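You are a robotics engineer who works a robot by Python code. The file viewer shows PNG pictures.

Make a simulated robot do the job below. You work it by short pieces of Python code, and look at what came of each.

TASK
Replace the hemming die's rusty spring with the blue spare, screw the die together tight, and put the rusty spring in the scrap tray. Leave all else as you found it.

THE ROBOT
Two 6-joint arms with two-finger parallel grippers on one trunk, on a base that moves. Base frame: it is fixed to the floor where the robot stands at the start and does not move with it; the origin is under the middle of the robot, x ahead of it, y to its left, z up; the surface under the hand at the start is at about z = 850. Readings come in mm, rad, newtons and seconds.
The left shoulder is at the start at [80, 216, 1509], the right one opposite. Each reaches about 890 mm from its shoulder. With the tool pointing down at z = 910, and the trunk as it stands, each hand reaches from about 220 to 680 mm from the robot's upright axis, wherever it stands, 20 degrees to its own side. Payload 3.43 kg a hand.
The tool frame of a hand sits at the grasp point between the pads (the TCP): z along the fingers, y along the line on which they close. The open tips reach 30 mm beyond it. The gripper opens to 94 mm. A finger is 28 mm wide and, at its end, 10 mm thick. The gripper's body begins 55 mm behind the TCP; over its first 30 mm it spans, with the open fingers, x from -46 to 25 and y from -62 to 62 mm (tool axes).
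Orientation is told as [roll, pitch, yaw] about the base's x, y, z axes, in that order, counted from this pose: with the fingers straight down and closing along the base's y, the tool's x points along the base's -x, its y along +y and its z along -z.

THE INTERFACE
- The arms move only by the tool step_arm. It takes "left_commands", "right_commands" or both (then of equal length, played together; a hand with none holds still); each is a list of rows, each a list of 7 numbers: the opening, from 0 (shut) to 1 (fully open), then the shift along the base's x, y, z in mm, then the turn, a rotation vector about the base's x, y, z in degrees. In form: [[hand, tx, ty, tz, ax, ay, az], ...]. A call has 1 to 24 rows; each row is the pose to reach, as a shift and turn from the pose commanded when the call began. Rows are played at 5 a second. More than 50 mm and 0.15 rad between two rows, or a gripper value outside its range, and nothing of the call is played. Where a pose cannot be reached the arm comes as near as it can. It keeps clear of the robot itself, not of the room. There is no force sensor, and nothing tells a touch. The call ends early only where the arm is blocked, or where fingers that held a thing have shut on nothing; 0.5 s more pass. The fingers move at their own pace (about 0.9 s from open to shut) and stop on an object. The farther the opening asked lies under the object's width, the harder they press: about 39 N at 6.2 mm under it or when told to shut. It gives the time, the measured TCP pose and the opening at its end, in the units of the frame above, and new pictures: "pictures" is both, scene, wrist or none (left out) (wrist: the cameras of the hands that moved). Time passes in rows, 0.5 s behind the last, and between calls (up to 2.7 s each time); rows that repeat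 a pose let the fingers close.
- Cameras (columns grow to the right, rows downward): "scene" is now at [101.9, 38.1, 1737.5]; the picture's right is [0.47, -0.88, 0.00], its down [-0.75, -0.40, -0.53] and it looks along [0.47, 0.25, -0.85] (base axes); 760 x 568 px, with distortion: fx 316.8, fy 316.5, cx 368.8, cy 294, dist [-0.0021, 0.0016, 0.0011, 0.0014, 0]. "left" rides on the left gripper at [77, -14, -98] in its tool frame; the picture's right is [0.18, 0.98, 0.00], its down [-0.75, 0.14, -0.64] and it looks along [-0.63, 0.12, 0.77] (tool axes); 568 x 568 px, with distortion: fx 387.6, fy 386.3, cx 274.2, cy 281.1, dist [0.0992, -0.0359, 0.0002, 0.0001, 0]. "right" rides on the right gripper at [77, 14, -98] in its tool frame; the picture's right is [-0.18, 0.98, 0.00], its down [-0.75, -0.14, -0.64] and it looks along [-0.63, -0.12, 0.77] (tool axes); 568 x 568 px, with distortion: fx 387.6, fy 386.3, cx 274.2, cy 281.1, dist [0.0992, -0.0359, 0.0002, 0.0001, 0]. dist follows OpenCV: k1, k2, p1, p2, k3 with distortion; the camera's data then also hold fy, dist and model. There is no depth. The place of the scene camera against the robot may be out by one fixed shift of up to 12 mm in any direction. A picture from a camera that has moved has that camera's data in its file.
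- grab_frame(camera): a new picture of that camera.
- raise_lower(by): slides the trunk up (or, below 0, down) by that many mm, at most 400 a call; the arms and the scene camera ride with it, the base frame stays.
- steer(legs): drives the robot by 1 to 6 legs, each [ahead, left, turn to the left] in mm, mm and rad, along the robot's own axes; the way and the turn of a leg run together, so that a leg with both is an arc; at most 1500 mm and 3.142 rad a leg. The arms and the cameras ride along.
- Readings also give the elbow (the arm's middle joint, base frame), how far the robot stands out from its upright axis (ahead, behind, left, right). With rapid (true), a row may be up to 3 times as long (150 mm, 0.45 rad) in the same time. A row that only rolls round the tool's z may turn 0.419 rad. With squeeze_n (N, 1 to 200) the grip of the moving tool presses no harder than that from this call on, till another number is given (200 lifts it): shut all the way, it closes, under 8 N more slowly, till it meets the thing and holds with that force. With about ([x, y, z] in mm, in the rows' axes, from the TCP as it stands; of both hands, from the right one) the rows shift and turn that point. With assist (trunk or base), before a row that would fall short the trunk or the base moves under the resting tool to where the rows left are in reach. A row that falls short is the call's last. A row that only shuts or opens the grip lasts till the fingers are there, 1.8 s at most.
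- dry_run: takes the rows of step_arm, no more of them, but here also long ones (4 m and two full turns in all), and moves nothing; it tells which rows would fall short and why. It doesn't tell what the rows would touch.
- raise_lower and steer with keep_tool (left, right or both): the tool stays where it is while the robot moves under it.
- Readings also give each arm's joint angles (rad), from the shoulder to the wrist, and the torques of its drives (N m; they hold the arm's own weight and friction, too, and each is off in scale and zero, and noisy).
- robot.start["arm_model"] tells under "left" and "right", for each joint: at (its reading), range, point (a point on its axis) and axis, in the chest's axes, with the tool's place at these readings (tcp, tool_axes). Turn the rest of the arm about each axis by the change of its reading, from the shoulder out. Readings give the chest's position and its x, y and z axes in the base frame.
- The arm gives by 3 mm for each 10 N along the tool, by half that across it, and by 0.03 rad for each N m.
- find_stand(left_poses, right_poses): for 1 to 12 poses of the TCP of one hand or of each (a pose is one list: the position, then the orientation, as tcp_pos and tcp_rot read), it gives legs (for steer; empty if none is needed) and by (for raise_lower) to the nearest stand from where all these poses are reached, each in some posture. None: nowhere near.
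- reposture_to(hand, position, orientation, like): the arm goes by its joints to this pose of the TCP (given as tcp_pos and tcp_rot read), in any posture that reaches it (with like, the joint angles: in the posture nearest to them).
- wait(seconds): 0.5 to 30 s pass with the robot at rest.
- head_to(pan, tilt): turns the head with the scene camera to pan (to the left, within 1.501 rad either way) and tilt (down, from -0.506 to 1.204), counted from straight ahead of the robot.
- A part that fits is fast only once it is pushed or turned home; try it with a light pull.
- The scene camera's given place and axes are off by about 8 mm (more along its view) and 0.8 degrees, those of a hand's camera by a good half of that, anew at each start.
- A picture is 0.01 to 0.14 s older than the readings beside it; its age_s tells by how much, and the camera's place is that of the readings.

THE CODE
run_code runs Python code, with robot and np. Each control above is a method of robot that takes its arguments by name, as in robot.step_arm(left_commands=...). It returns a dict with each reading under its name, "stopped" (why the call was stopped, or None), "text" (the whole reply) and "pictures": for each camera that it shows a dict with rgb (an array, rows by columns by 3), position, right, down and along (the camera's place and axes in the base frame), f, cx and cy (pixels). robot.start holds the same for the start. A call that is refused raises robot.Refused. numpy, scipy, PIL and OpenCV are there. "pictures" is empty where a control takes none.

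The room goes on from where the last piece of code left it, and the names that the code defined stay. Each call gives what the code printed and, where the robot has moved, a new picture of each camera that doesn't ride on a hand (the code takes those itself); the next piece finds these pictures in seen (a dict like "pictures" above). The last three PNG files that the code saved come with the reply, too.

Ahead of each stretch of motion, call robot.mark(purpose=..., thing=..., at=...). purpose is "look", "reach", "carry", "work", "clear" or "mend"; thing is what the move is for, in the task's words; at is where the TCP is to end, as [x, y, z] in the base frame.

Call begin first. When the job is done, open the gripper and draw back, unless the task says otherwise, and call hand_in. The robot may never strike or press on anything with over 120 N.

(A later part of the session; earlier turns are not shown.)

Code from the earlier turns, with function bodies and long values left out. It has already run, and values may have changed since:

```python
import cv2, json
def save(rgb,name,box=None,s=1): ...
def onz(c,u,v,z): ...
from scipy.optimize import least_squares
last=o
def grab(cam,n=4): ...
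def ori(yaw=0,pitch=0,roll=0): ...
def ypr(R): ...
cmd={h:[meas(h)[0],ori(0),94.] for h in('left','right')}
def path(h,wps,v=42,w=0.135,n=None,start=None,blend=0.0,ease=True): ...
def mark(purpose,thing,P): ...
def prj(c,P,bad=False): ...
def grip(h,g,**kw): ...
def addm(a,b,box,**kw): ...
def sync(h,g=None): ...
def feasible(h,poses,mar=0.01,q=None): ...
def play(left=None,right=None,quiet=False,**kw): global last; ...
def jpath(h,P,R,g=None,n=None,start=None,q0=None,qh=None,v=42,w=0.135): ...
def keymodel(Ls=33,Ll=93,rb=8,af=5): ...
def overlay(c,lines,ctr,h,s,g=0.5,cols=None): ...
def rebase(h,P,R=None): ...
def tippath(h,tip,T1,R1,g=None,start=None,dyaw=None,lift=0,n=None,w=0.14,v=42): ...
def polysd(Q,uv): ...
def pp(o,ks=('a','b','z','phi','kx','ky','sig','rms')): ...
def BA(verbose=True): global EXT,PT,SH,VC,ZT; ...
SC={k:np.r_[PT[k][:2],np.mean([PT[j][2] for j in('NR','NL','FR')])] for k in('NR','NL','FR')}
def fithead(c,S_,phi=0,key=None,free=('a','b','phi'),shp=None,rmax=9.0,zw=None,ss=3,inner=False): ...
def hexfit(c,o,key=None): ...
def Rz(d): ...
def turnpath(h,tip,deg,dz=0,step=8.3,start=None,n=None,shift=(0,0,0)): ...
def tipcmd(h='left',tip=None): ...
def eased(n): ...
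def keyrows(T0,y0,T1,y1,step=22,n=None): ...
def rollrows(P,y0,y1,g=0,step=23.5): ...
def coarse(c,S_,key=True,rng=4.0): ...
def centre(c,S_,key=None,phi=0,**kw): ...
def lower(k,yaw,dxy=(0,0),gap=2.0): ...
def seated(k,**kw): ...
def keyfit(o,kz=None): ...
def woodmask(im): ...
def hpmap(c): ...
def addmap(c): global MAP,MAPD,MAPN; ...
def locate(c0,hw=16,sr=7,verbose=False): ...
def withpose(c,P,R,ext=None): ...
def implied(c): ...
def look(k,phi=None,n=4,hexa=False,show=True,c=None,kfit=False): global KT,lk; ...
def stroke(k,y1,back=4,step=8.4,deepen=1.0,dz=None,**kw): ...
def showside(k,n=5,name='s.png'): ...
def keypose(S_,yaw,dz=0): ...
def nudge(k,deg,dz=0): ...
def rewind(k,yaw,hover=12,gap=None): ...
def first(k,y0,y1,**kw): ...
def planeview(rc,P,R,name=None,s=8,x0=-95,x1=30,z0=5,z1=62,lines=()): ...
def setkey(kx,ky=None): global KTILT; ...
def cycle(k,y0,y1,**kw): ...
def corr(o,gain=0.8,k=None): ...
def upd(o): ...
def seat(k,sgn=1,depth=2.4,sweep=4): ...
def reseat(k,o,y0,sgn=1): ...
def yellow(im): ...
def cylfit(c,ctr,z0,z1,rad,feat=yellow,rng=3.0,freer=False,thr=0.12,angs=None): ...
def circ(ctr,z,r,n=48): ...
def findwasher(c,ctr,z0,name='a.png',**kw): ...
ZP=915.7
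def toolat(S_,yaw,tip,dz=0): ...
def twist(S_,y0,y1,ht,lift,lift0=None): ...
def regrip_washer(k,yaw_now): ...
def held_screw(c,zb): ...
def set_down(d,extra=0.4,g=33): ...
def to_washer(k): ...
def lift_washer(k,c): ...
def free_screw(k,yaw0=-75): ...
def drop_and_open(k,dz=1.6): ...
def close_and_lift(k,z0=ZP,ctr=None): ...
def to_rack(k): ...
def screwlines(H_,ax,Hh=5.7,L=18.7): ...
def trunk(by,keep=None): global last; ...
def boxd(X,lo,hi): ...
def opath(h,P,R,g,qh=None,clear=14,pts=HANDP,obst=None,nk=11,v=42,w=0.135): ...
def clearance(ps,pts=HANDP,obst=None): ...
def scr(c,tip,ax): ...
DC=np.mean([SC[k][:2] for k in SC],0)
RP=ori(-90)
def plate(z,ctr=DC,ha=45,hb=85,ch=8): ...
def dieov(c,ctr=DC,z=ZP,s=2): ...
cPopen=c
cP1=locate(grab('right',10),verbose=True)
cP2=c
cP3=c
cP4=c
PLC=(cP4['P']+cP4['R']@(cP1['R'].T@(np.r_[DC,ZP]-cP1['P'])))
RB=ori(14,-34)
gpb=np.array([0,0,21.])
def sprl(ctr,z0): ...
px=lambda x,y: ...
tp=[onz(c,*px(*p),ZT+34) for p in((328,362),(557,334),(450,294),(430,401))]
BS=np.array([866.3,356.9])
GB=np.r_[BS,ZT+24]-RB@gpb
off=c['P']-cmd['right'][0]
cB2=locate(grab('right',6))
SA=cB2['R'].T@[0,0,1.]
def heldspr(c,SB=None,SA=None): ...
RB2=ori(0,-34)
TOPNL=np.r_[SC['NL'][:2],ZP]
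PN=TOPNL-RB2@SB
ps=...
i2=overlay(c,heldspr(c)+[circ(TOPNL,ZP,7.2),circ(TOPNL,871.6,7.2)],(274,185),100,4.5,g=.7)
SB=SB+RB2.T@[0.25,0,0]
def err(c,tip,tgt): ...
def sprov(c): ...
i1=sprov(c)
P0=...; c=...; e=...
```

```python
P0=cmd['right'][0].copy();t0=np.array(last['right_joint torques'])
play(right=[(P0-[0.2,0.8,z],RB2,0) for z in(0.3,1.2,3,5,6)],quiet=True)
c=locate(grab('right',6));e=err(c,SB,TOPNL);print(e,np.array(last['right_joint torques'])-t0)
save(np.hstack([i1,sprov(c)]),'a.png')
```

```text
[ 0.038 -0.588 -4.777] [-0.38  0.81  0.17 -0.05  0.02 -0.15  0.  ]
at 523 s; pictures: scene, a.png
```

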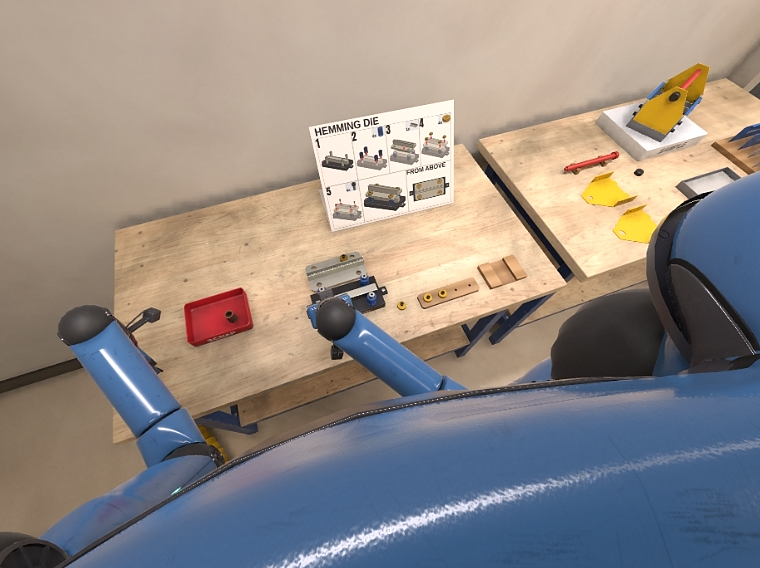

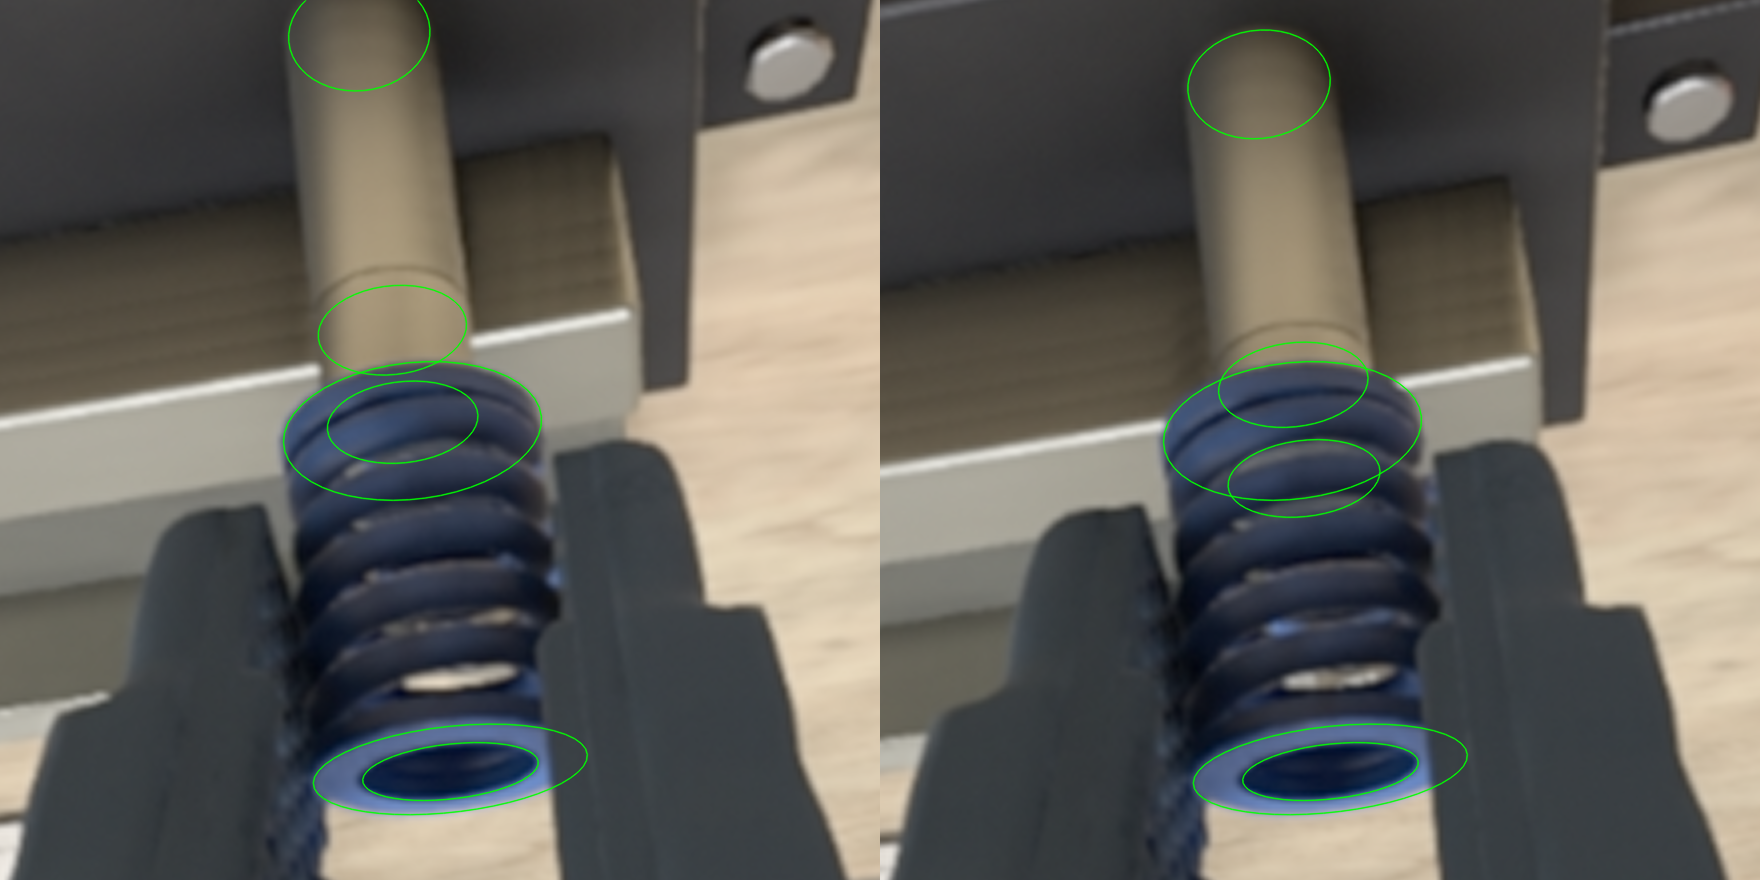

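```python
P0=cmd['right'][0].copy()
play(right=path('right',[(P0+[0,0.4,-39.1],RB2,0)],v=7))
c=locate(grab('right',6));e=err(c,SB,TOPNL);print(e,np.array(last['right_joint torques'])-t0);i1=sprov(c)
assert e[2]<-42.5
mark('clear','blue spare spring',cmd['right'][0]+[0,0,48])
grip('right',36,quiet=True)
c=locate(grab('right',6));cB4=c
save(np.hstack([i1,overlay(c,sprl(SC['NL'],871.6),(274,215),110,4,g=.7)]),'a.png')
```

```text
right t 525.2 pos [567.144 362.668 912.7  ] ypr [  0.229 -33.69    0.115] err [-0.185  1.954 -0.027] [0.095 0.31  0.293] open 24.6 
   q [-0.62, -0.15, 0.0, 1.864, -0.346, -1.23, 0.649] tau [1.23, 4.62, -0.83, 8.6, -0.32, 0.83, -0.17] chest z 1437.5
[  0.122  -0.232 -43.973] [-0.04  0.15 -0.03  0.56  0.03 -0.11 -0.03]
at 526 s; pictures: scene, a.png
```

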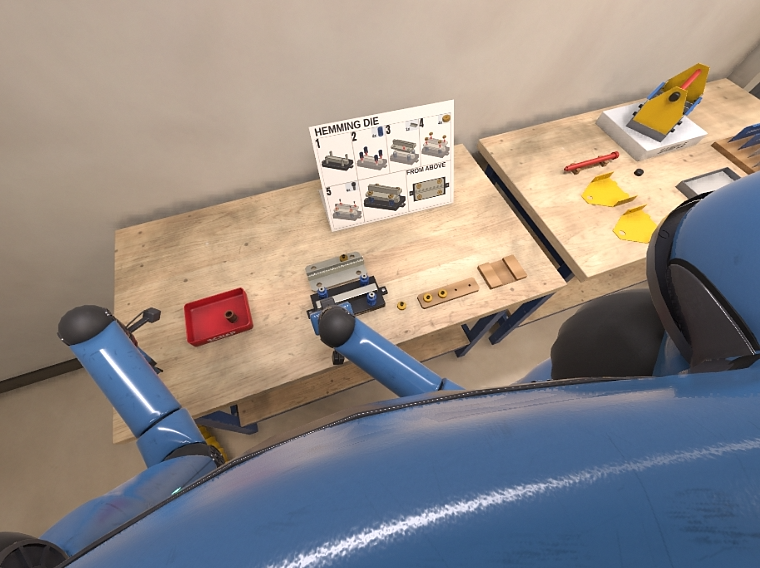

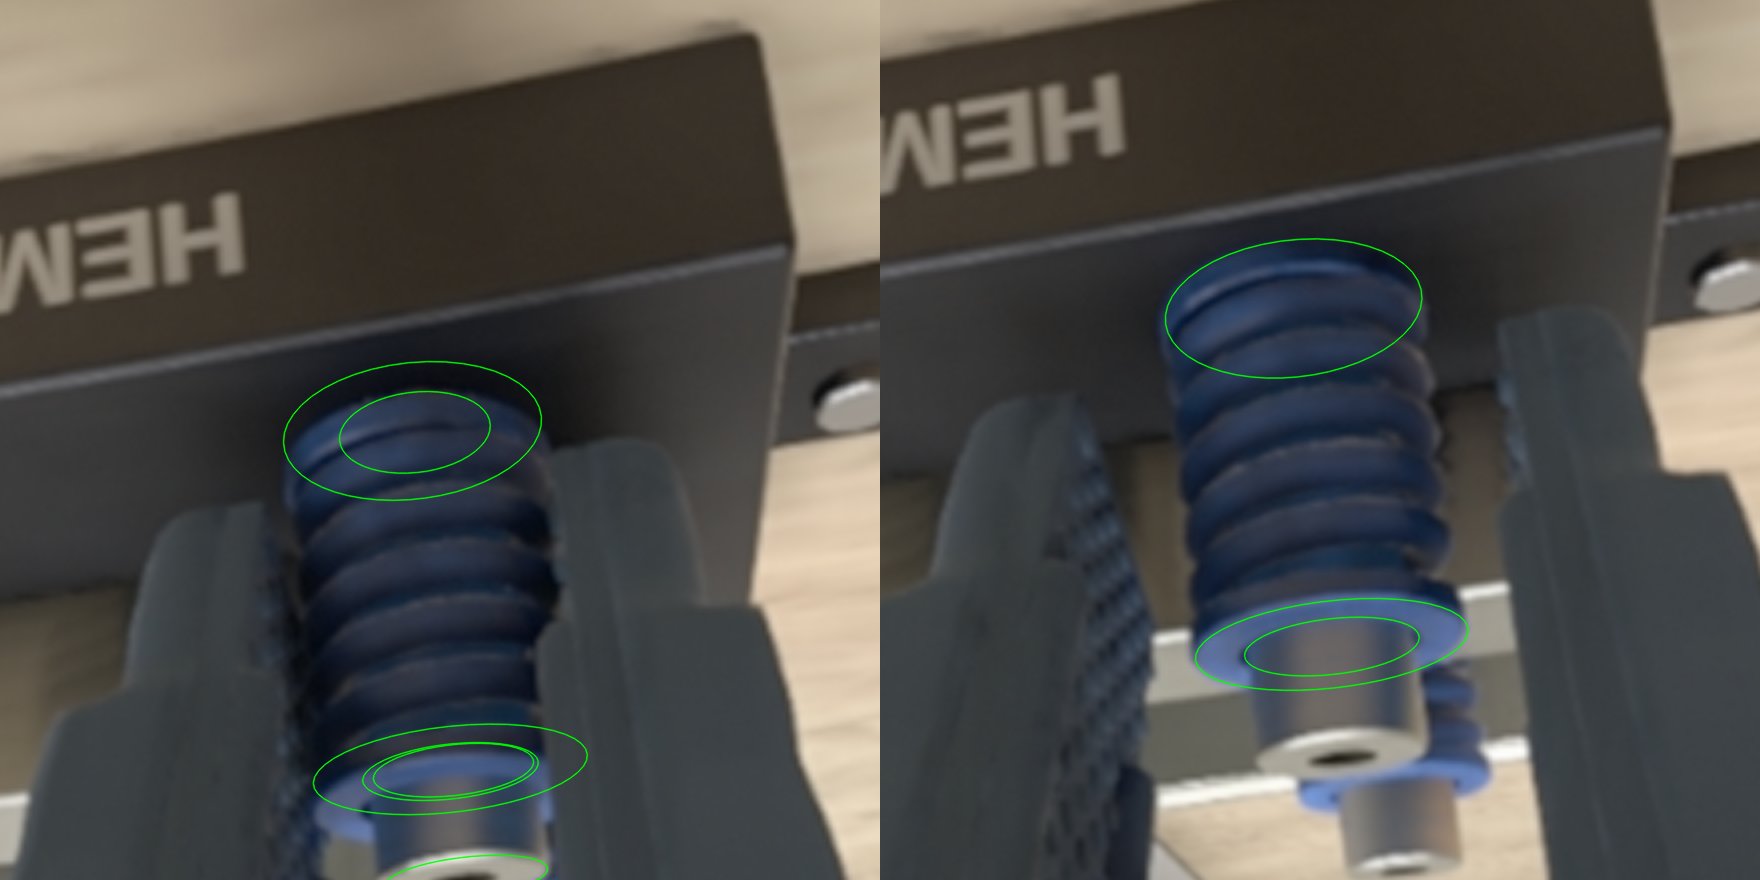

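```python
P0=cmd['right'][0].copy();GP=np.array([716.7,301.6,891.4])
mark('reach','top plate of the die',GP)
ps=path('right',[(P0+[0,0,46],RB2,36),(np.array([640,335,966.]),ori(-50,-14),34),(GP+[-8,2,52],RP,32),(GP+[0,0,28],RP,32)],v=26,w=0.14,blend=.5)
FT=np.array([[x,y,30.4] for x in(-14,14) for y in(-28,-17,17,28)],float)
for P,R,g in ps:
    W=P+FT@R.T;print(np.round(P,1),np.round(ypr(R)),np.round(W[:,2].min(),1),np.round([W[:,0].min(),W[:,0].max()]))
play(right=ps,squeeze_n=200)
c=locate(grab('right',6),verbose=True);print(c['P']-cmd['right'][0],ypr(c['R']))
save(dieov(c,PLC,PLC[2],s=2),'a.png')
```

```text
[567.3 360.7 926.7] [  0. -34.   0.] 893.7 [573. 596.]
[567.8 360.6 951.2] [  0. -34.   0.] 918.2 [573. 596.]
[575.3 357.9 959.5] [ -6. -32.   1.] 925.9 [577. 606.]
[585.9 354.1 960.6] [-14. -29.   2.] 926.4 [582. 619.]
[596.6 350.4 961.7] [-21. -26.   2.] 927.2 [588. 631.]
[607.2 346.6 962.7] [-28. -23.   2.] 928.2 [594. 643.]
[617.9 342.8 963.8] [-36. -20.   2.] 929.5 [600. 654.]
[628.5 339.1 964.9] [-43. -17.   1.] 931.1 [607. 664.]
[639.4 335.1 965.3] [-49. -14.   0.] 932.4 [614. 674.]
[651.8 329.6 962.1] [-57. -12.   1.] 929.2 [625. 686.]
[664.6 323.8 957.9] [-64.  -9.   1.] 925.1 [636. 698.]
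[677.4 317.9 953.7] [-72.  -6.   1.] 921.4 [648. 710.]
[690.1 312.1 949.5] [-79.  -4.   1.] 917.8 [661. 721.]
[702.9 306.3 945.2] [-87.  -1.   0.] 914.3 [674. 732.]
[713.1 302.5 930.2] [-90.   0.   0.] 899.8 [685. 741.]
[716.7 301.6 919.4] [-90.   0.   0.] 889.0 [689. 745.]
right t 529.5 pos [716.003 301.806 918.1  ] ypr [-89.668  -0.115   0.   ] err [-0.697  0.206 -1.3  ] [-0.115 -0.     0.332] open 33.6 
   q [-0.227, 0.485, 0.0, 1.166, -0.002, -1.651, 1.791] tau [1.19, 14.67, -0.69, 7.87, 0.03, -0.01, -0.22] chest z 1438.0
locate n 51 rms 0.78 [-0.294  0.486  0.506 -0.057  0.055 -0.124] sd [0.147 0.103 0.278 0.082 0.09  0.037]
[-1.474  0.523 -0.228] [-89.775  -0.122  -0.035]
at 530 s; pictures: scene, a.png
```

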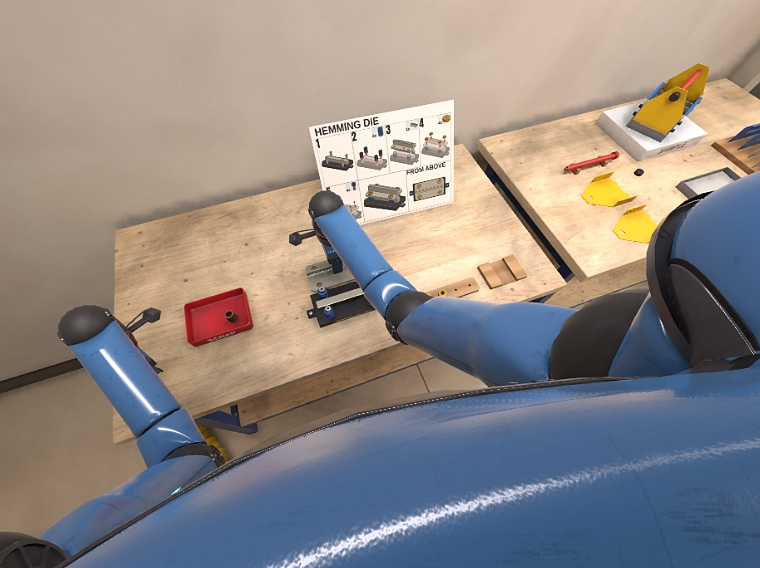

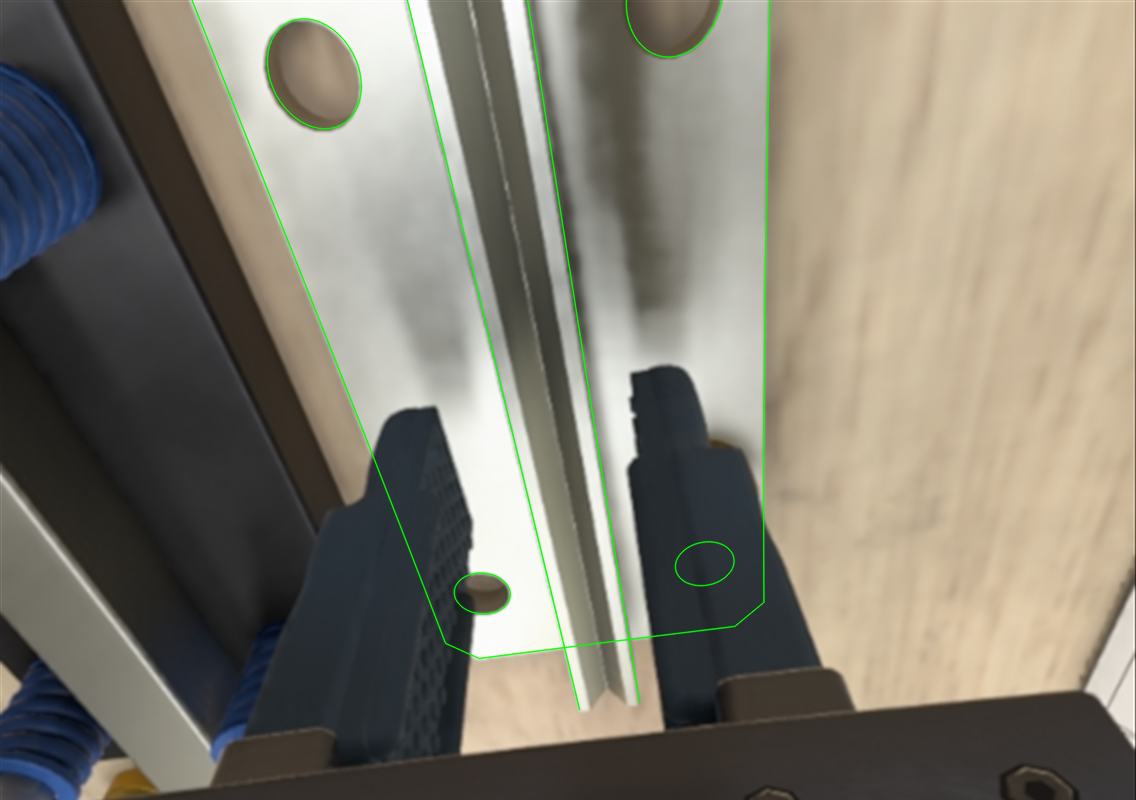

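```python
play(right=path('right',[(GP+[0.6,-0.3,0],RP,26)],v=9),quiet=True)
grip('right',0,squeeze_n=200)
cQ1=locate(grab('right',10),verbose=True);print(cQ1['P']-GP,ypr(cQ1['R']))
from scipy.ndimage import map_coordinates as mc
def holefit(c,ctr,R,r0=7.7):
    """fit of a plate hole's rim; ctr, R: the plate's pose guess; returns the centre"""
    g=c['rgb'].mean(2);pts=[];rr=np.linspace(r0-1.6,r0+1.6,65)
    for t in np.linspace(0,2*np.pi,72,endpoint=False):
        d=np.array([np.cos(t),np.sin(t),0]);uv=prj(c,ctr+np.outer(rr,R@d))
        if uv.min()<2: continue
        p=mc(g,[uv[:,1],uv[:,0]],order=3);dp=np.gradient(p);i=dp.argmax()
        if 2<i<62 and dp[i]>1.5: pts.append(rr[i]*d[:2])
    pts=np.array(pts);s=least_squares(lambda x:np.r_[np.linalg.norm(pts-x[:2],axis=1)-x[2],(x[2]-r0)*1],[0,0,r0],loss='soft_l1',f_scale=.05)
    return ctr+R@np.r_[s.x[:2],0],s.x,len(pts)
PIT=cP1['R'].T@(np.r_[DC,ZP]-cP1['P']);RIT=cP1['R'].T
def holes(c):
    out=[]
    for k in('NL','FL'):
        R=c['R']@RIT;h,x,n=holefit(c,c['P']+c['R']@PIT+R@np.r_[SC[k][:2]-DC,0],R);out.append(x)
    return np.array(out)
for nm,q in(('cPopen',cPopen),('cP1',cP1),('cP2',cP2),('cP3',cP3),('cP4',cP4),('cQ1',cQ1)): print(nm,np.round(holes(q),2).ravel())
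save(np.vstack([cP4['rgb'][:330],cQ1['rgb'][:330]]),'a.png',None,1.6)
```

```text
right t 531.6 pos [715.463 300.32  890.6  ] ypr [-89.668  -0.057   0.057] err [-1.837 -0.98  -0.8  ] [-0.057 -0.057  0.332] open 15.7 
   q [-0.225, 0.496, 0.0, 1.061, -0.002, -1.557, 1.789] tau [1.56, 15.0, -0.87, 6.68, 0.18, -0.3, -0.23] chest z 1438.0
locate n 32 rms 1.09 [ 0.164  0.673  0.838 -0.008  0.089 -0.114] sd [0.149 0.144 0.339 0.095 0.129 0.051]
[-0.311 -0.442  0.072] [-89.774  -0.064  -0.006]
cPopen [ 0.1  -0.27  7.75  0.22 -0.21  7.76]
cP1 [-0.28 -0.4   7.74 -0.2  -0.16  7.79]
cP2 [-0.27 -0.37  7.74 -0.32 -0.16  7.7 ]
cP3 [-0.38 -0.42  7.73 -0.33 -0.18  7.75]
cP4 [-0.37 -0.42  7.74 -0.38 -0.11  7.81]
cQ1 [-0.5   0.38  7.76 -0.33  0.61  7.81]
at 532 s; pictures: scene, a.png
```

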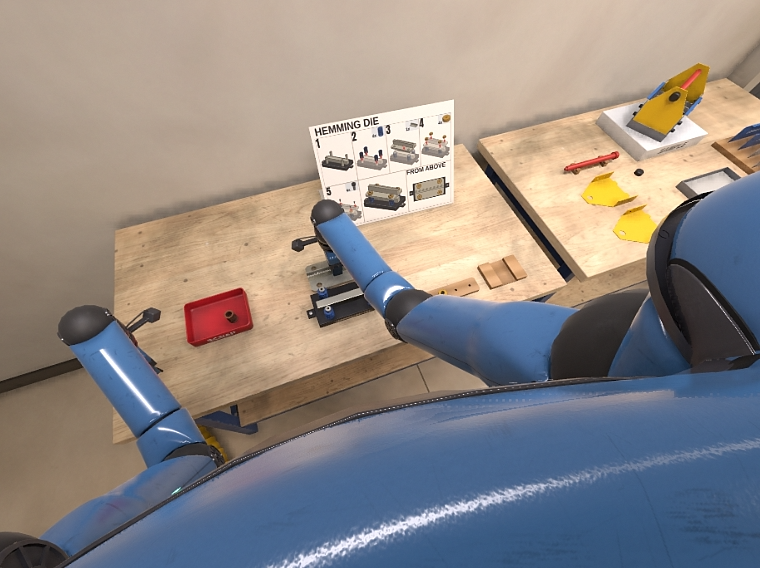

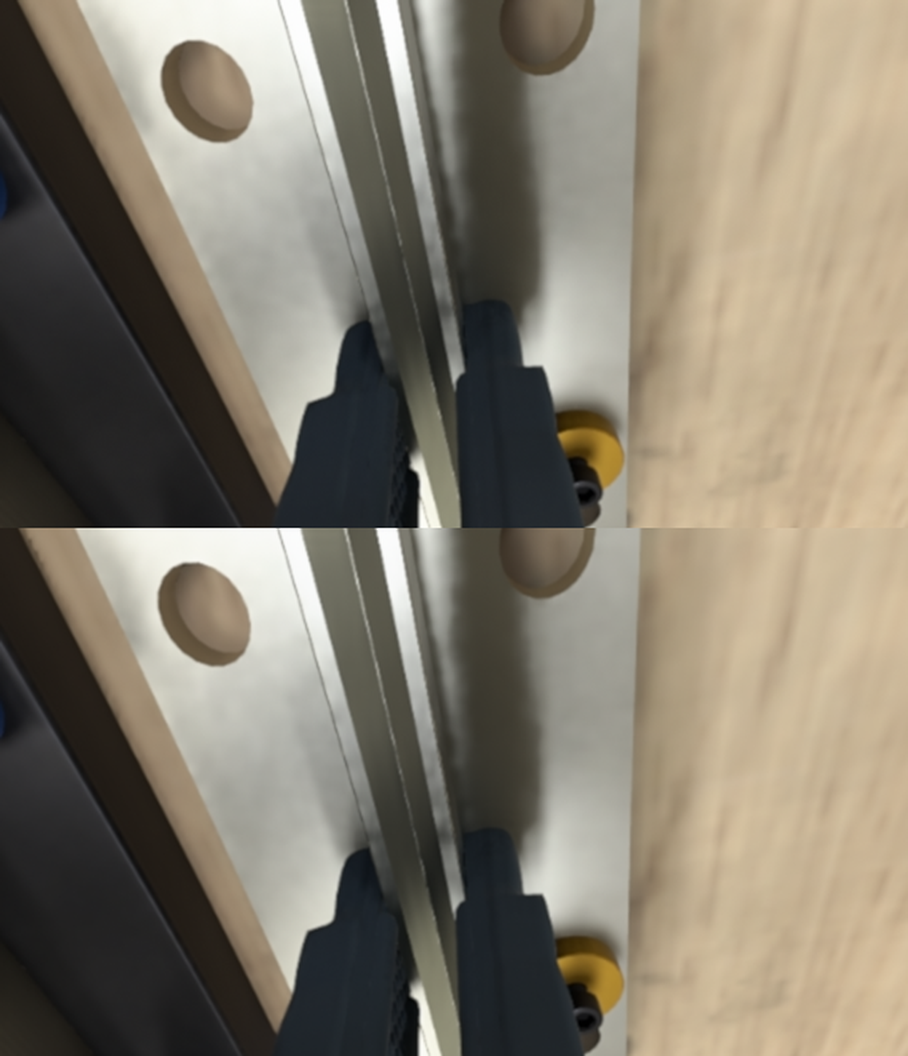

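```python
def holesw(c,dz=0):
    R=c['R']@RIT
    return np.array([holefit(c,c['P']+c['R']@PIT+R@np.r_[SC[k][:2]-DC,dz],R)[0] for k in('NL','FL')])
HK=holesw(cPopen);print(HK)
RQ=ori(-90.2);PQ=np.array([609.4,299.85,947.1])
P0=cmd['right'][0].copy();mark('carry','top plate of the die',PQ)
ps=[(P0+[0,0,z],RP,0) for z in(2,6)]
sv=list(cmd['right']);cmd['right']=list(ps[-1])
ps+=path('right',[(np.r_[P0[:2],955],RP,0),(np.r_[P0[0]-3,P0[1],977],RQ,0),(PQ+[22,0,28],RQ,0),(PQ+[0,0,21],RQ,0)],v=17,blend=.7)+[(PQ+[0,0,17],RQ,0),(PQ+[0,0,14],RQ,0)]
cmd['right']=sv
play(right=ps)
def platelook(n=8):
    c=locate(grab('right',n),verbose=True);h=holesw(c,0.35);d=h-HK
    print('holes off',np.round(d,2).tolist(),'hand ypr',ypr(c['R']),'P',c['P'],'tau',last['right_joint torques'])
    im=overlay(c,[circ(HK[i],ZP,r) for i in(0,1) for r in(7.25,3.05)],(235,150),150,5,g=.8)[:520]
    return c,d,im
c,d,im=platelook();save(np.vstack([im,cv2.resize(np.clip(c['rgb'][100:340],0,255).astype(np.uint8),(1500,634))]),'a.png')
```

```text
[[579.271 361.651 915.653]
 [639.393 361.584 915.65 ]]
right t 535.7 pos [608.784 300.614 962.2  ] ypr [-90.184  -0.229  -0.229] err [-0.616  0.764  1.1  ] [-0.228  0.23   0.016] open 15.7 
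   q [-0.281, 0.197, 0.0, 1.731, -0.002, -1.932, 1.854] tau [1.16, 17.05, -1.09, 12.23, 0.15, 0.02, -0.09] chest z 1439.1
locate n 128 rms 0.62 [ 0.381 -0.461 -0.064  0.092  0.053  0.018] sd [0.114 0.079 0.059 0.036 0.033 0.018]
holes off [[-0.23, 0.08, 14.22], [-0.29, -0.04, 13.86]] hand ypr [-90.196  -0.072  -0.321] P [609.144 299.88  961.3  ] tau [1.16, 17.05, -1.09, 12.23, 0.15, 0.02, -0.09]
at 536 s; pictures: scene, a.png
```

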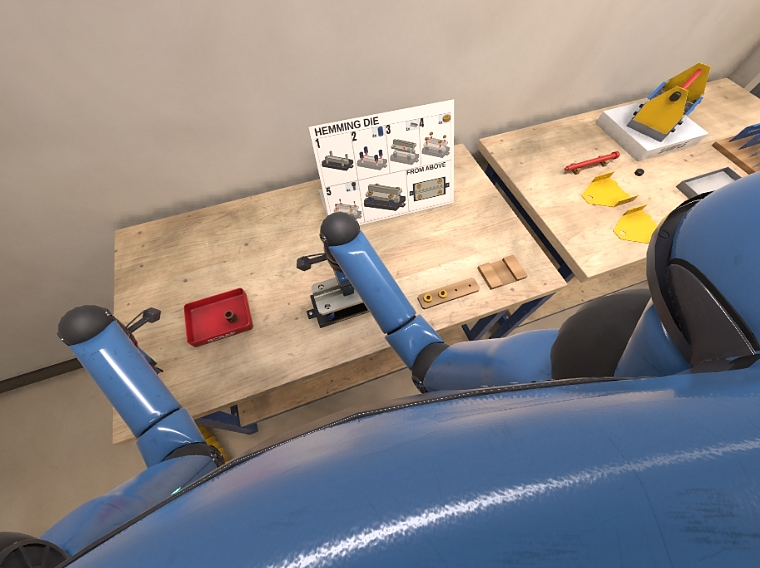

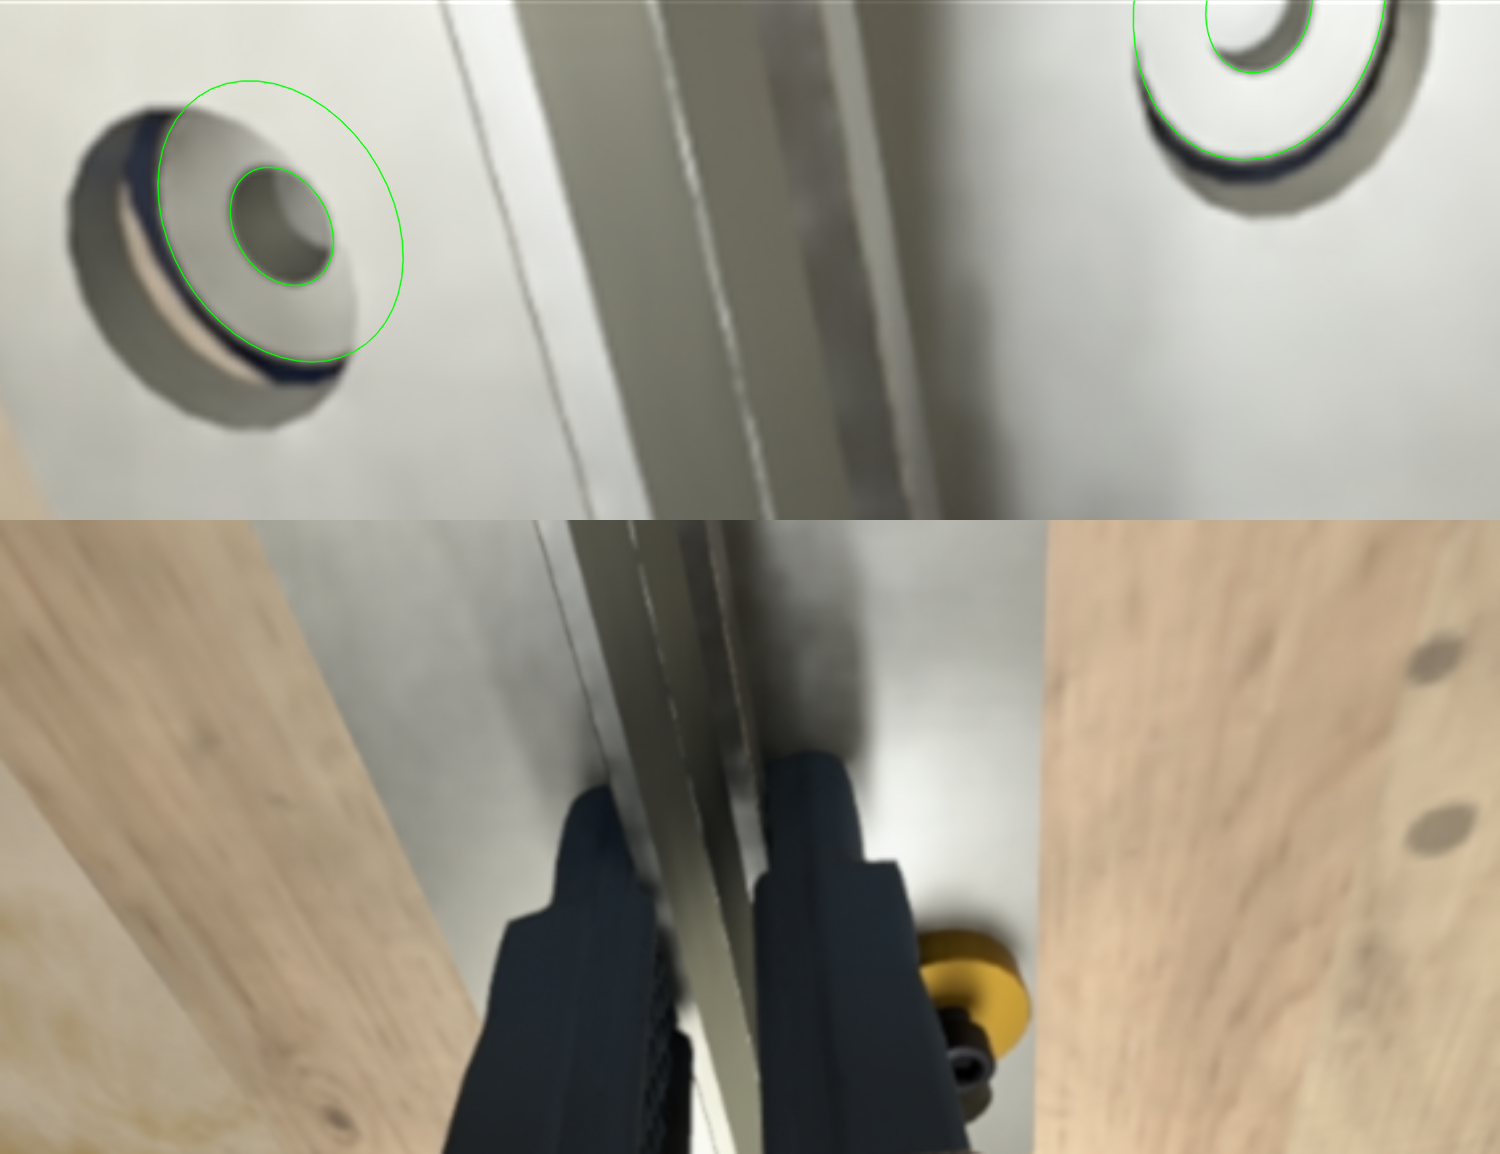

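```python
P0=cmd['right'][0].copy();RQ=ori(-90.12)
play(right=[(P0+[0.4,0,-z],RQ,0) for z in(1.4,2.8)],quiet=True)
c,d,im=platelook();yw=ypr(c['R'])[0]+90.05;dR=d[:,:2].mean(0)+[120*np.radians(yw),0];print('right holes',dR)
if np.hypot(*d[:,:2].mean(0))<.35 and np.hypot(*dR)<.4:
    P0=cmd['right'][0].copy();play(right=[(P0-[0,0,z],RQ,0) for z in(.8,1.8,3,4.5,5.5)],quiet=True)
    c,d,im2=platelook();im=np.vstack([im,im2])
save(im,'a.png')
```

```text
locate n 117 rms 0.87 [ 0.286 -1.035  0.883  0.03   0.107  0.005] sd [0.115 0.086 0.063 0.04  0.033 0.019]
holes off [[-0.03, 0.29, 11.26], [-0.12, 0.23, 10.85]] hand ypr [-90.179  -0.091  -0.368] P [609.369 300.116 958.337] tau [1.36, 17.29, -0.63, 11.95, 0.1, 0.01, -0.15]
right holes [-0.346  0.26 ]
at 536 s; pictures: scene, a.png
```

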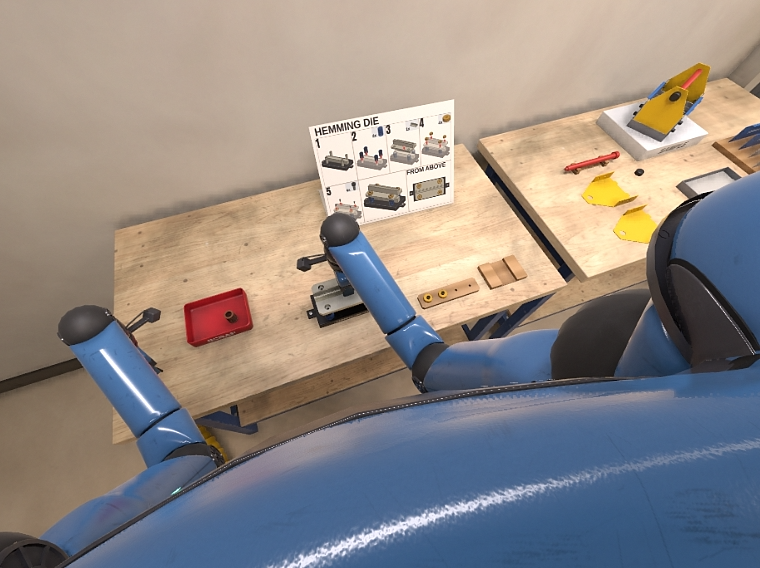

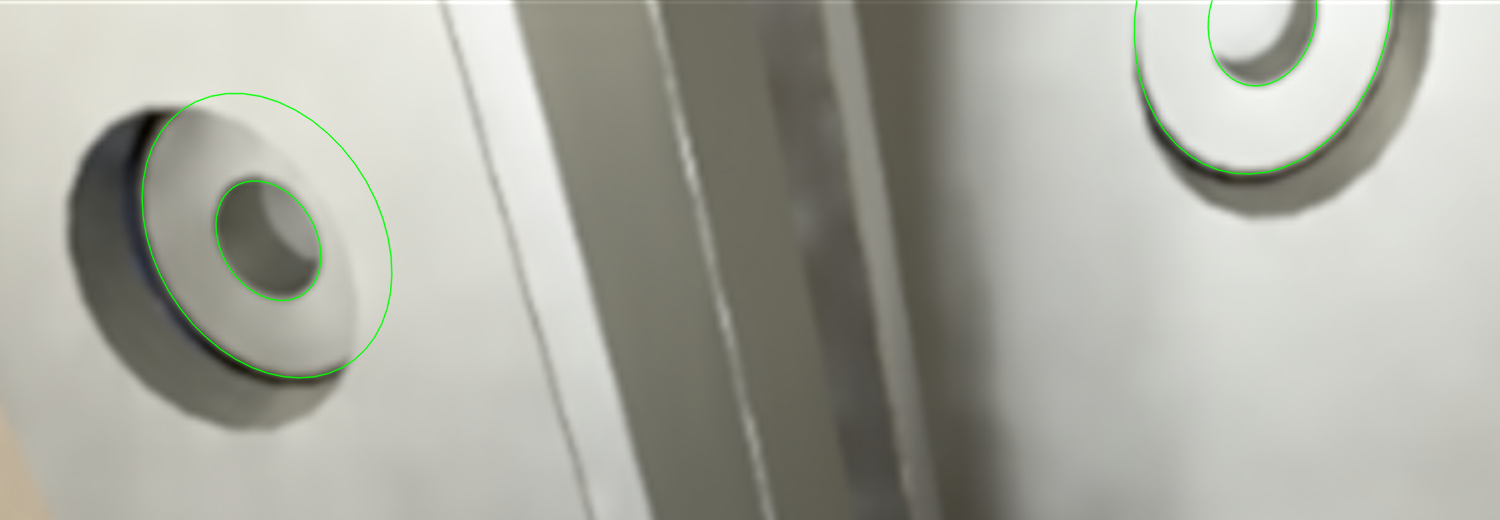

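```python
P0=cmd['right'][0].copy();RQ=ori(-90.05)
play(right=[(P0+[0.1,-0.1,-z],RQ,0) for z in(.6,1.6,2.8,4,5)],quiet=True)
c,d,im2=platelook();save(np.vstack([im,im2]),'a.png')
```

```text
locate n 115 rms 0.74 [-0.078  0.298  0.464  0.043  0.107  0.019] sd [0.11  0.078 0.063 0.039 0.032 0.019]
holes off [[0.67, 0.42, 6.52], [0.5, 0.4, 6.09]] hand ypr [-90.136  -0.09   -0.381] P [610.103 300.257 953.589] tau [1.53, 17.08, -0.42, 12.1, 0.16, 0.09, -0.15]
at 538 s; pictures: scene, a.png
```

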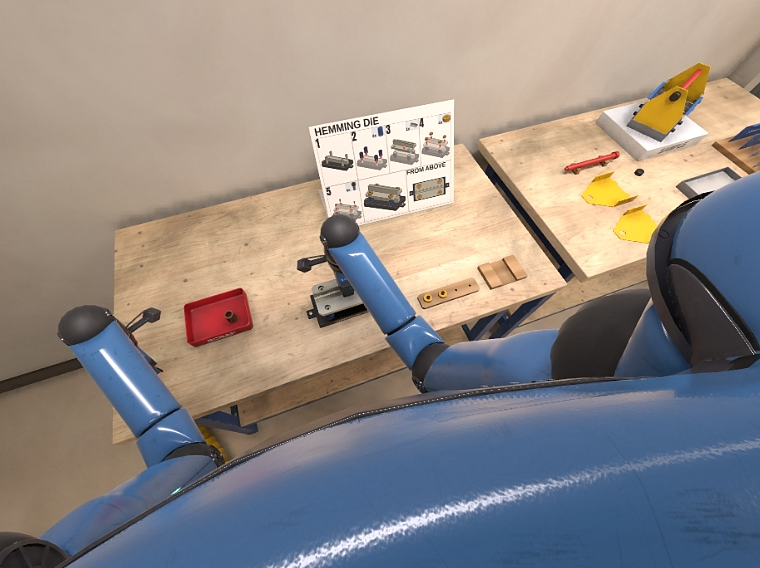

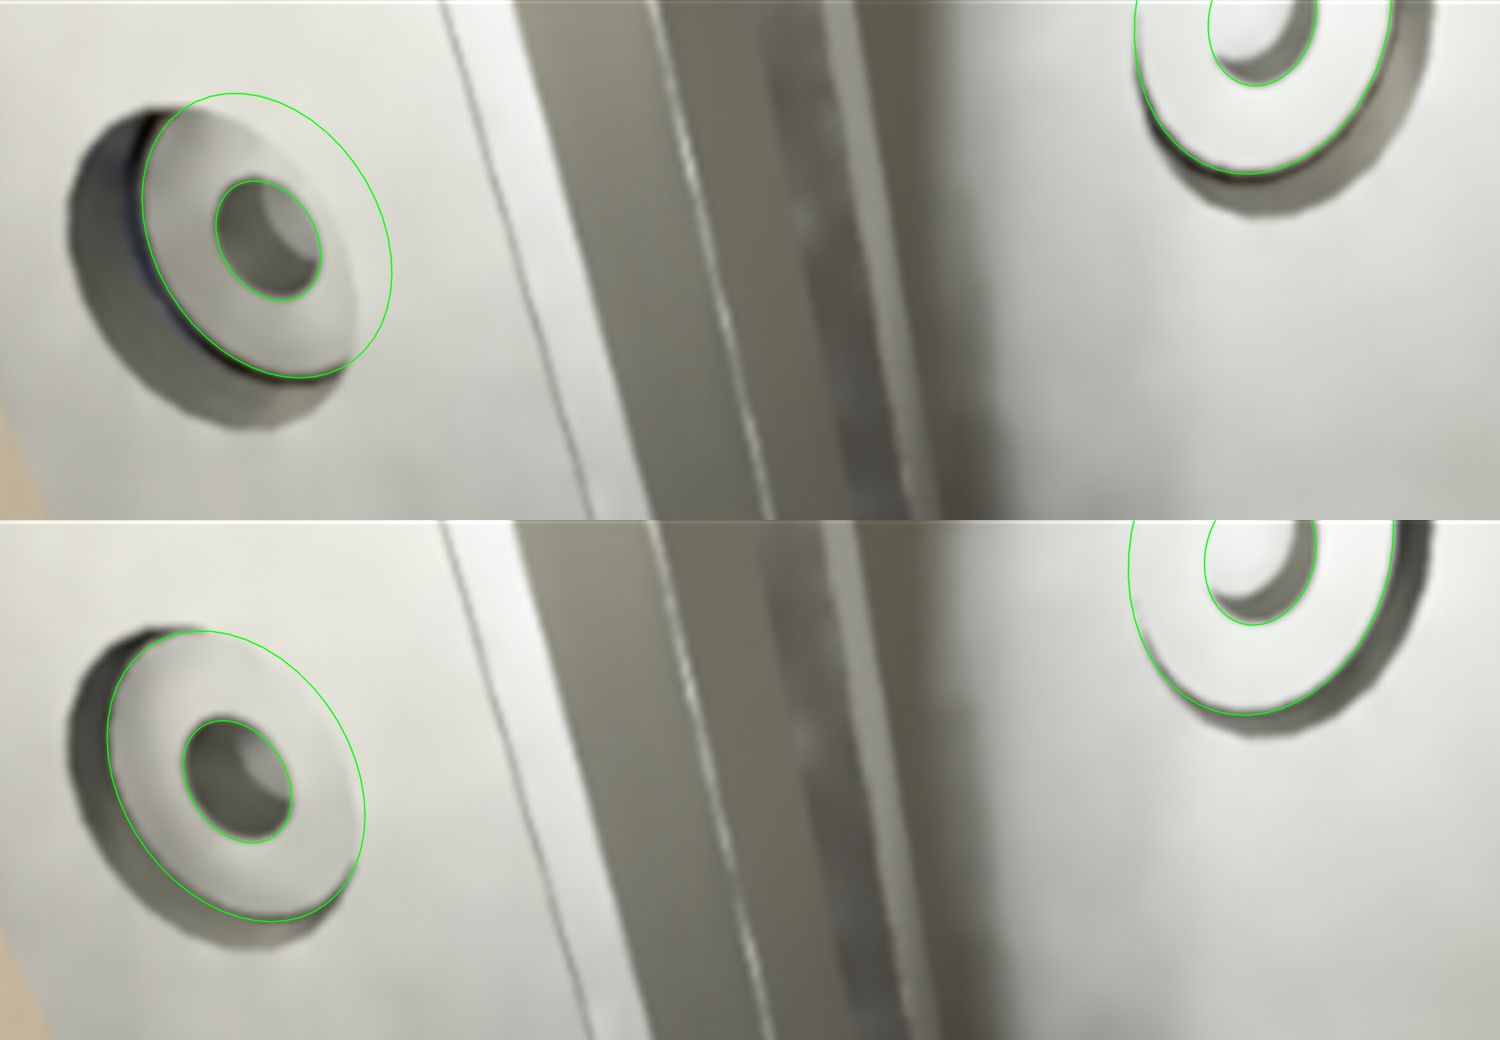

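```python
P0=cmd['right'][0].copy()
play(right=[(P0+[-0.5,-0.3,-z],RQ,0) for z in(1.5,3.5,5.5,6.5,7.2)],quiet=True)
c,d,im=platelook()
assert abs(d[:,2]).max()<0.8
mark('clear','top plate of the die',cmd['right'][0]+[0,0,30])
grip('right',28)
c,d,im2=platelook();cQ5=c;save(np.vstack([im,im2]),'a.png');save(dieov(c),'b.png')
```

```text
locate n 105 rms 0.92 [ 0.533 -0.59   0.449  0.049  0.071 -0.005] sd [0.108 0.075 0.061 0.04  0.032 0.02 ]
holes off [[0.19, 0.28, 0.36], [0.13, 0.17, 0.03]] hand ypr [-90.161  -0.036  -0.286] P [609.629 300.126 947.421] tau [1.41, 16.79, -1.04, 11.46, 0.22, 0.02, -0.16]
right t 540.6 pos [608.326 300.39  946.   ] ypr [-89.84    0.057  -0.115] err [-1.074  0.94  -0.1  ] [0.057 0.115 0.21 ] open 27.9 
   q [-0.278, 0.192, 0.0, 1.688, 0.002, -1.881, 1.845] tau [1.55, 10.53, -0.94, 7.62, 0.19, 0.02, -0.27] chest z 1439.4
locate n 100 rms 0.96 [ 0.659 -0.589  0.322  0.068  0.011  0.005] sd [0.117 0.083 0.063 0.045 0.037 0.021]
holes off [[-0.42, -0.16, -0.32], [-0.27, 0.03, -0.5]] hand ypr [-89.86    0.213  -0.144] P [609.744 299.771 946.545] tau [1.55, 10.53, -0.94, 7.62, 0.19, 0.02, -0.27]
at 541 s; pictures: scene, a.png, b.png
```

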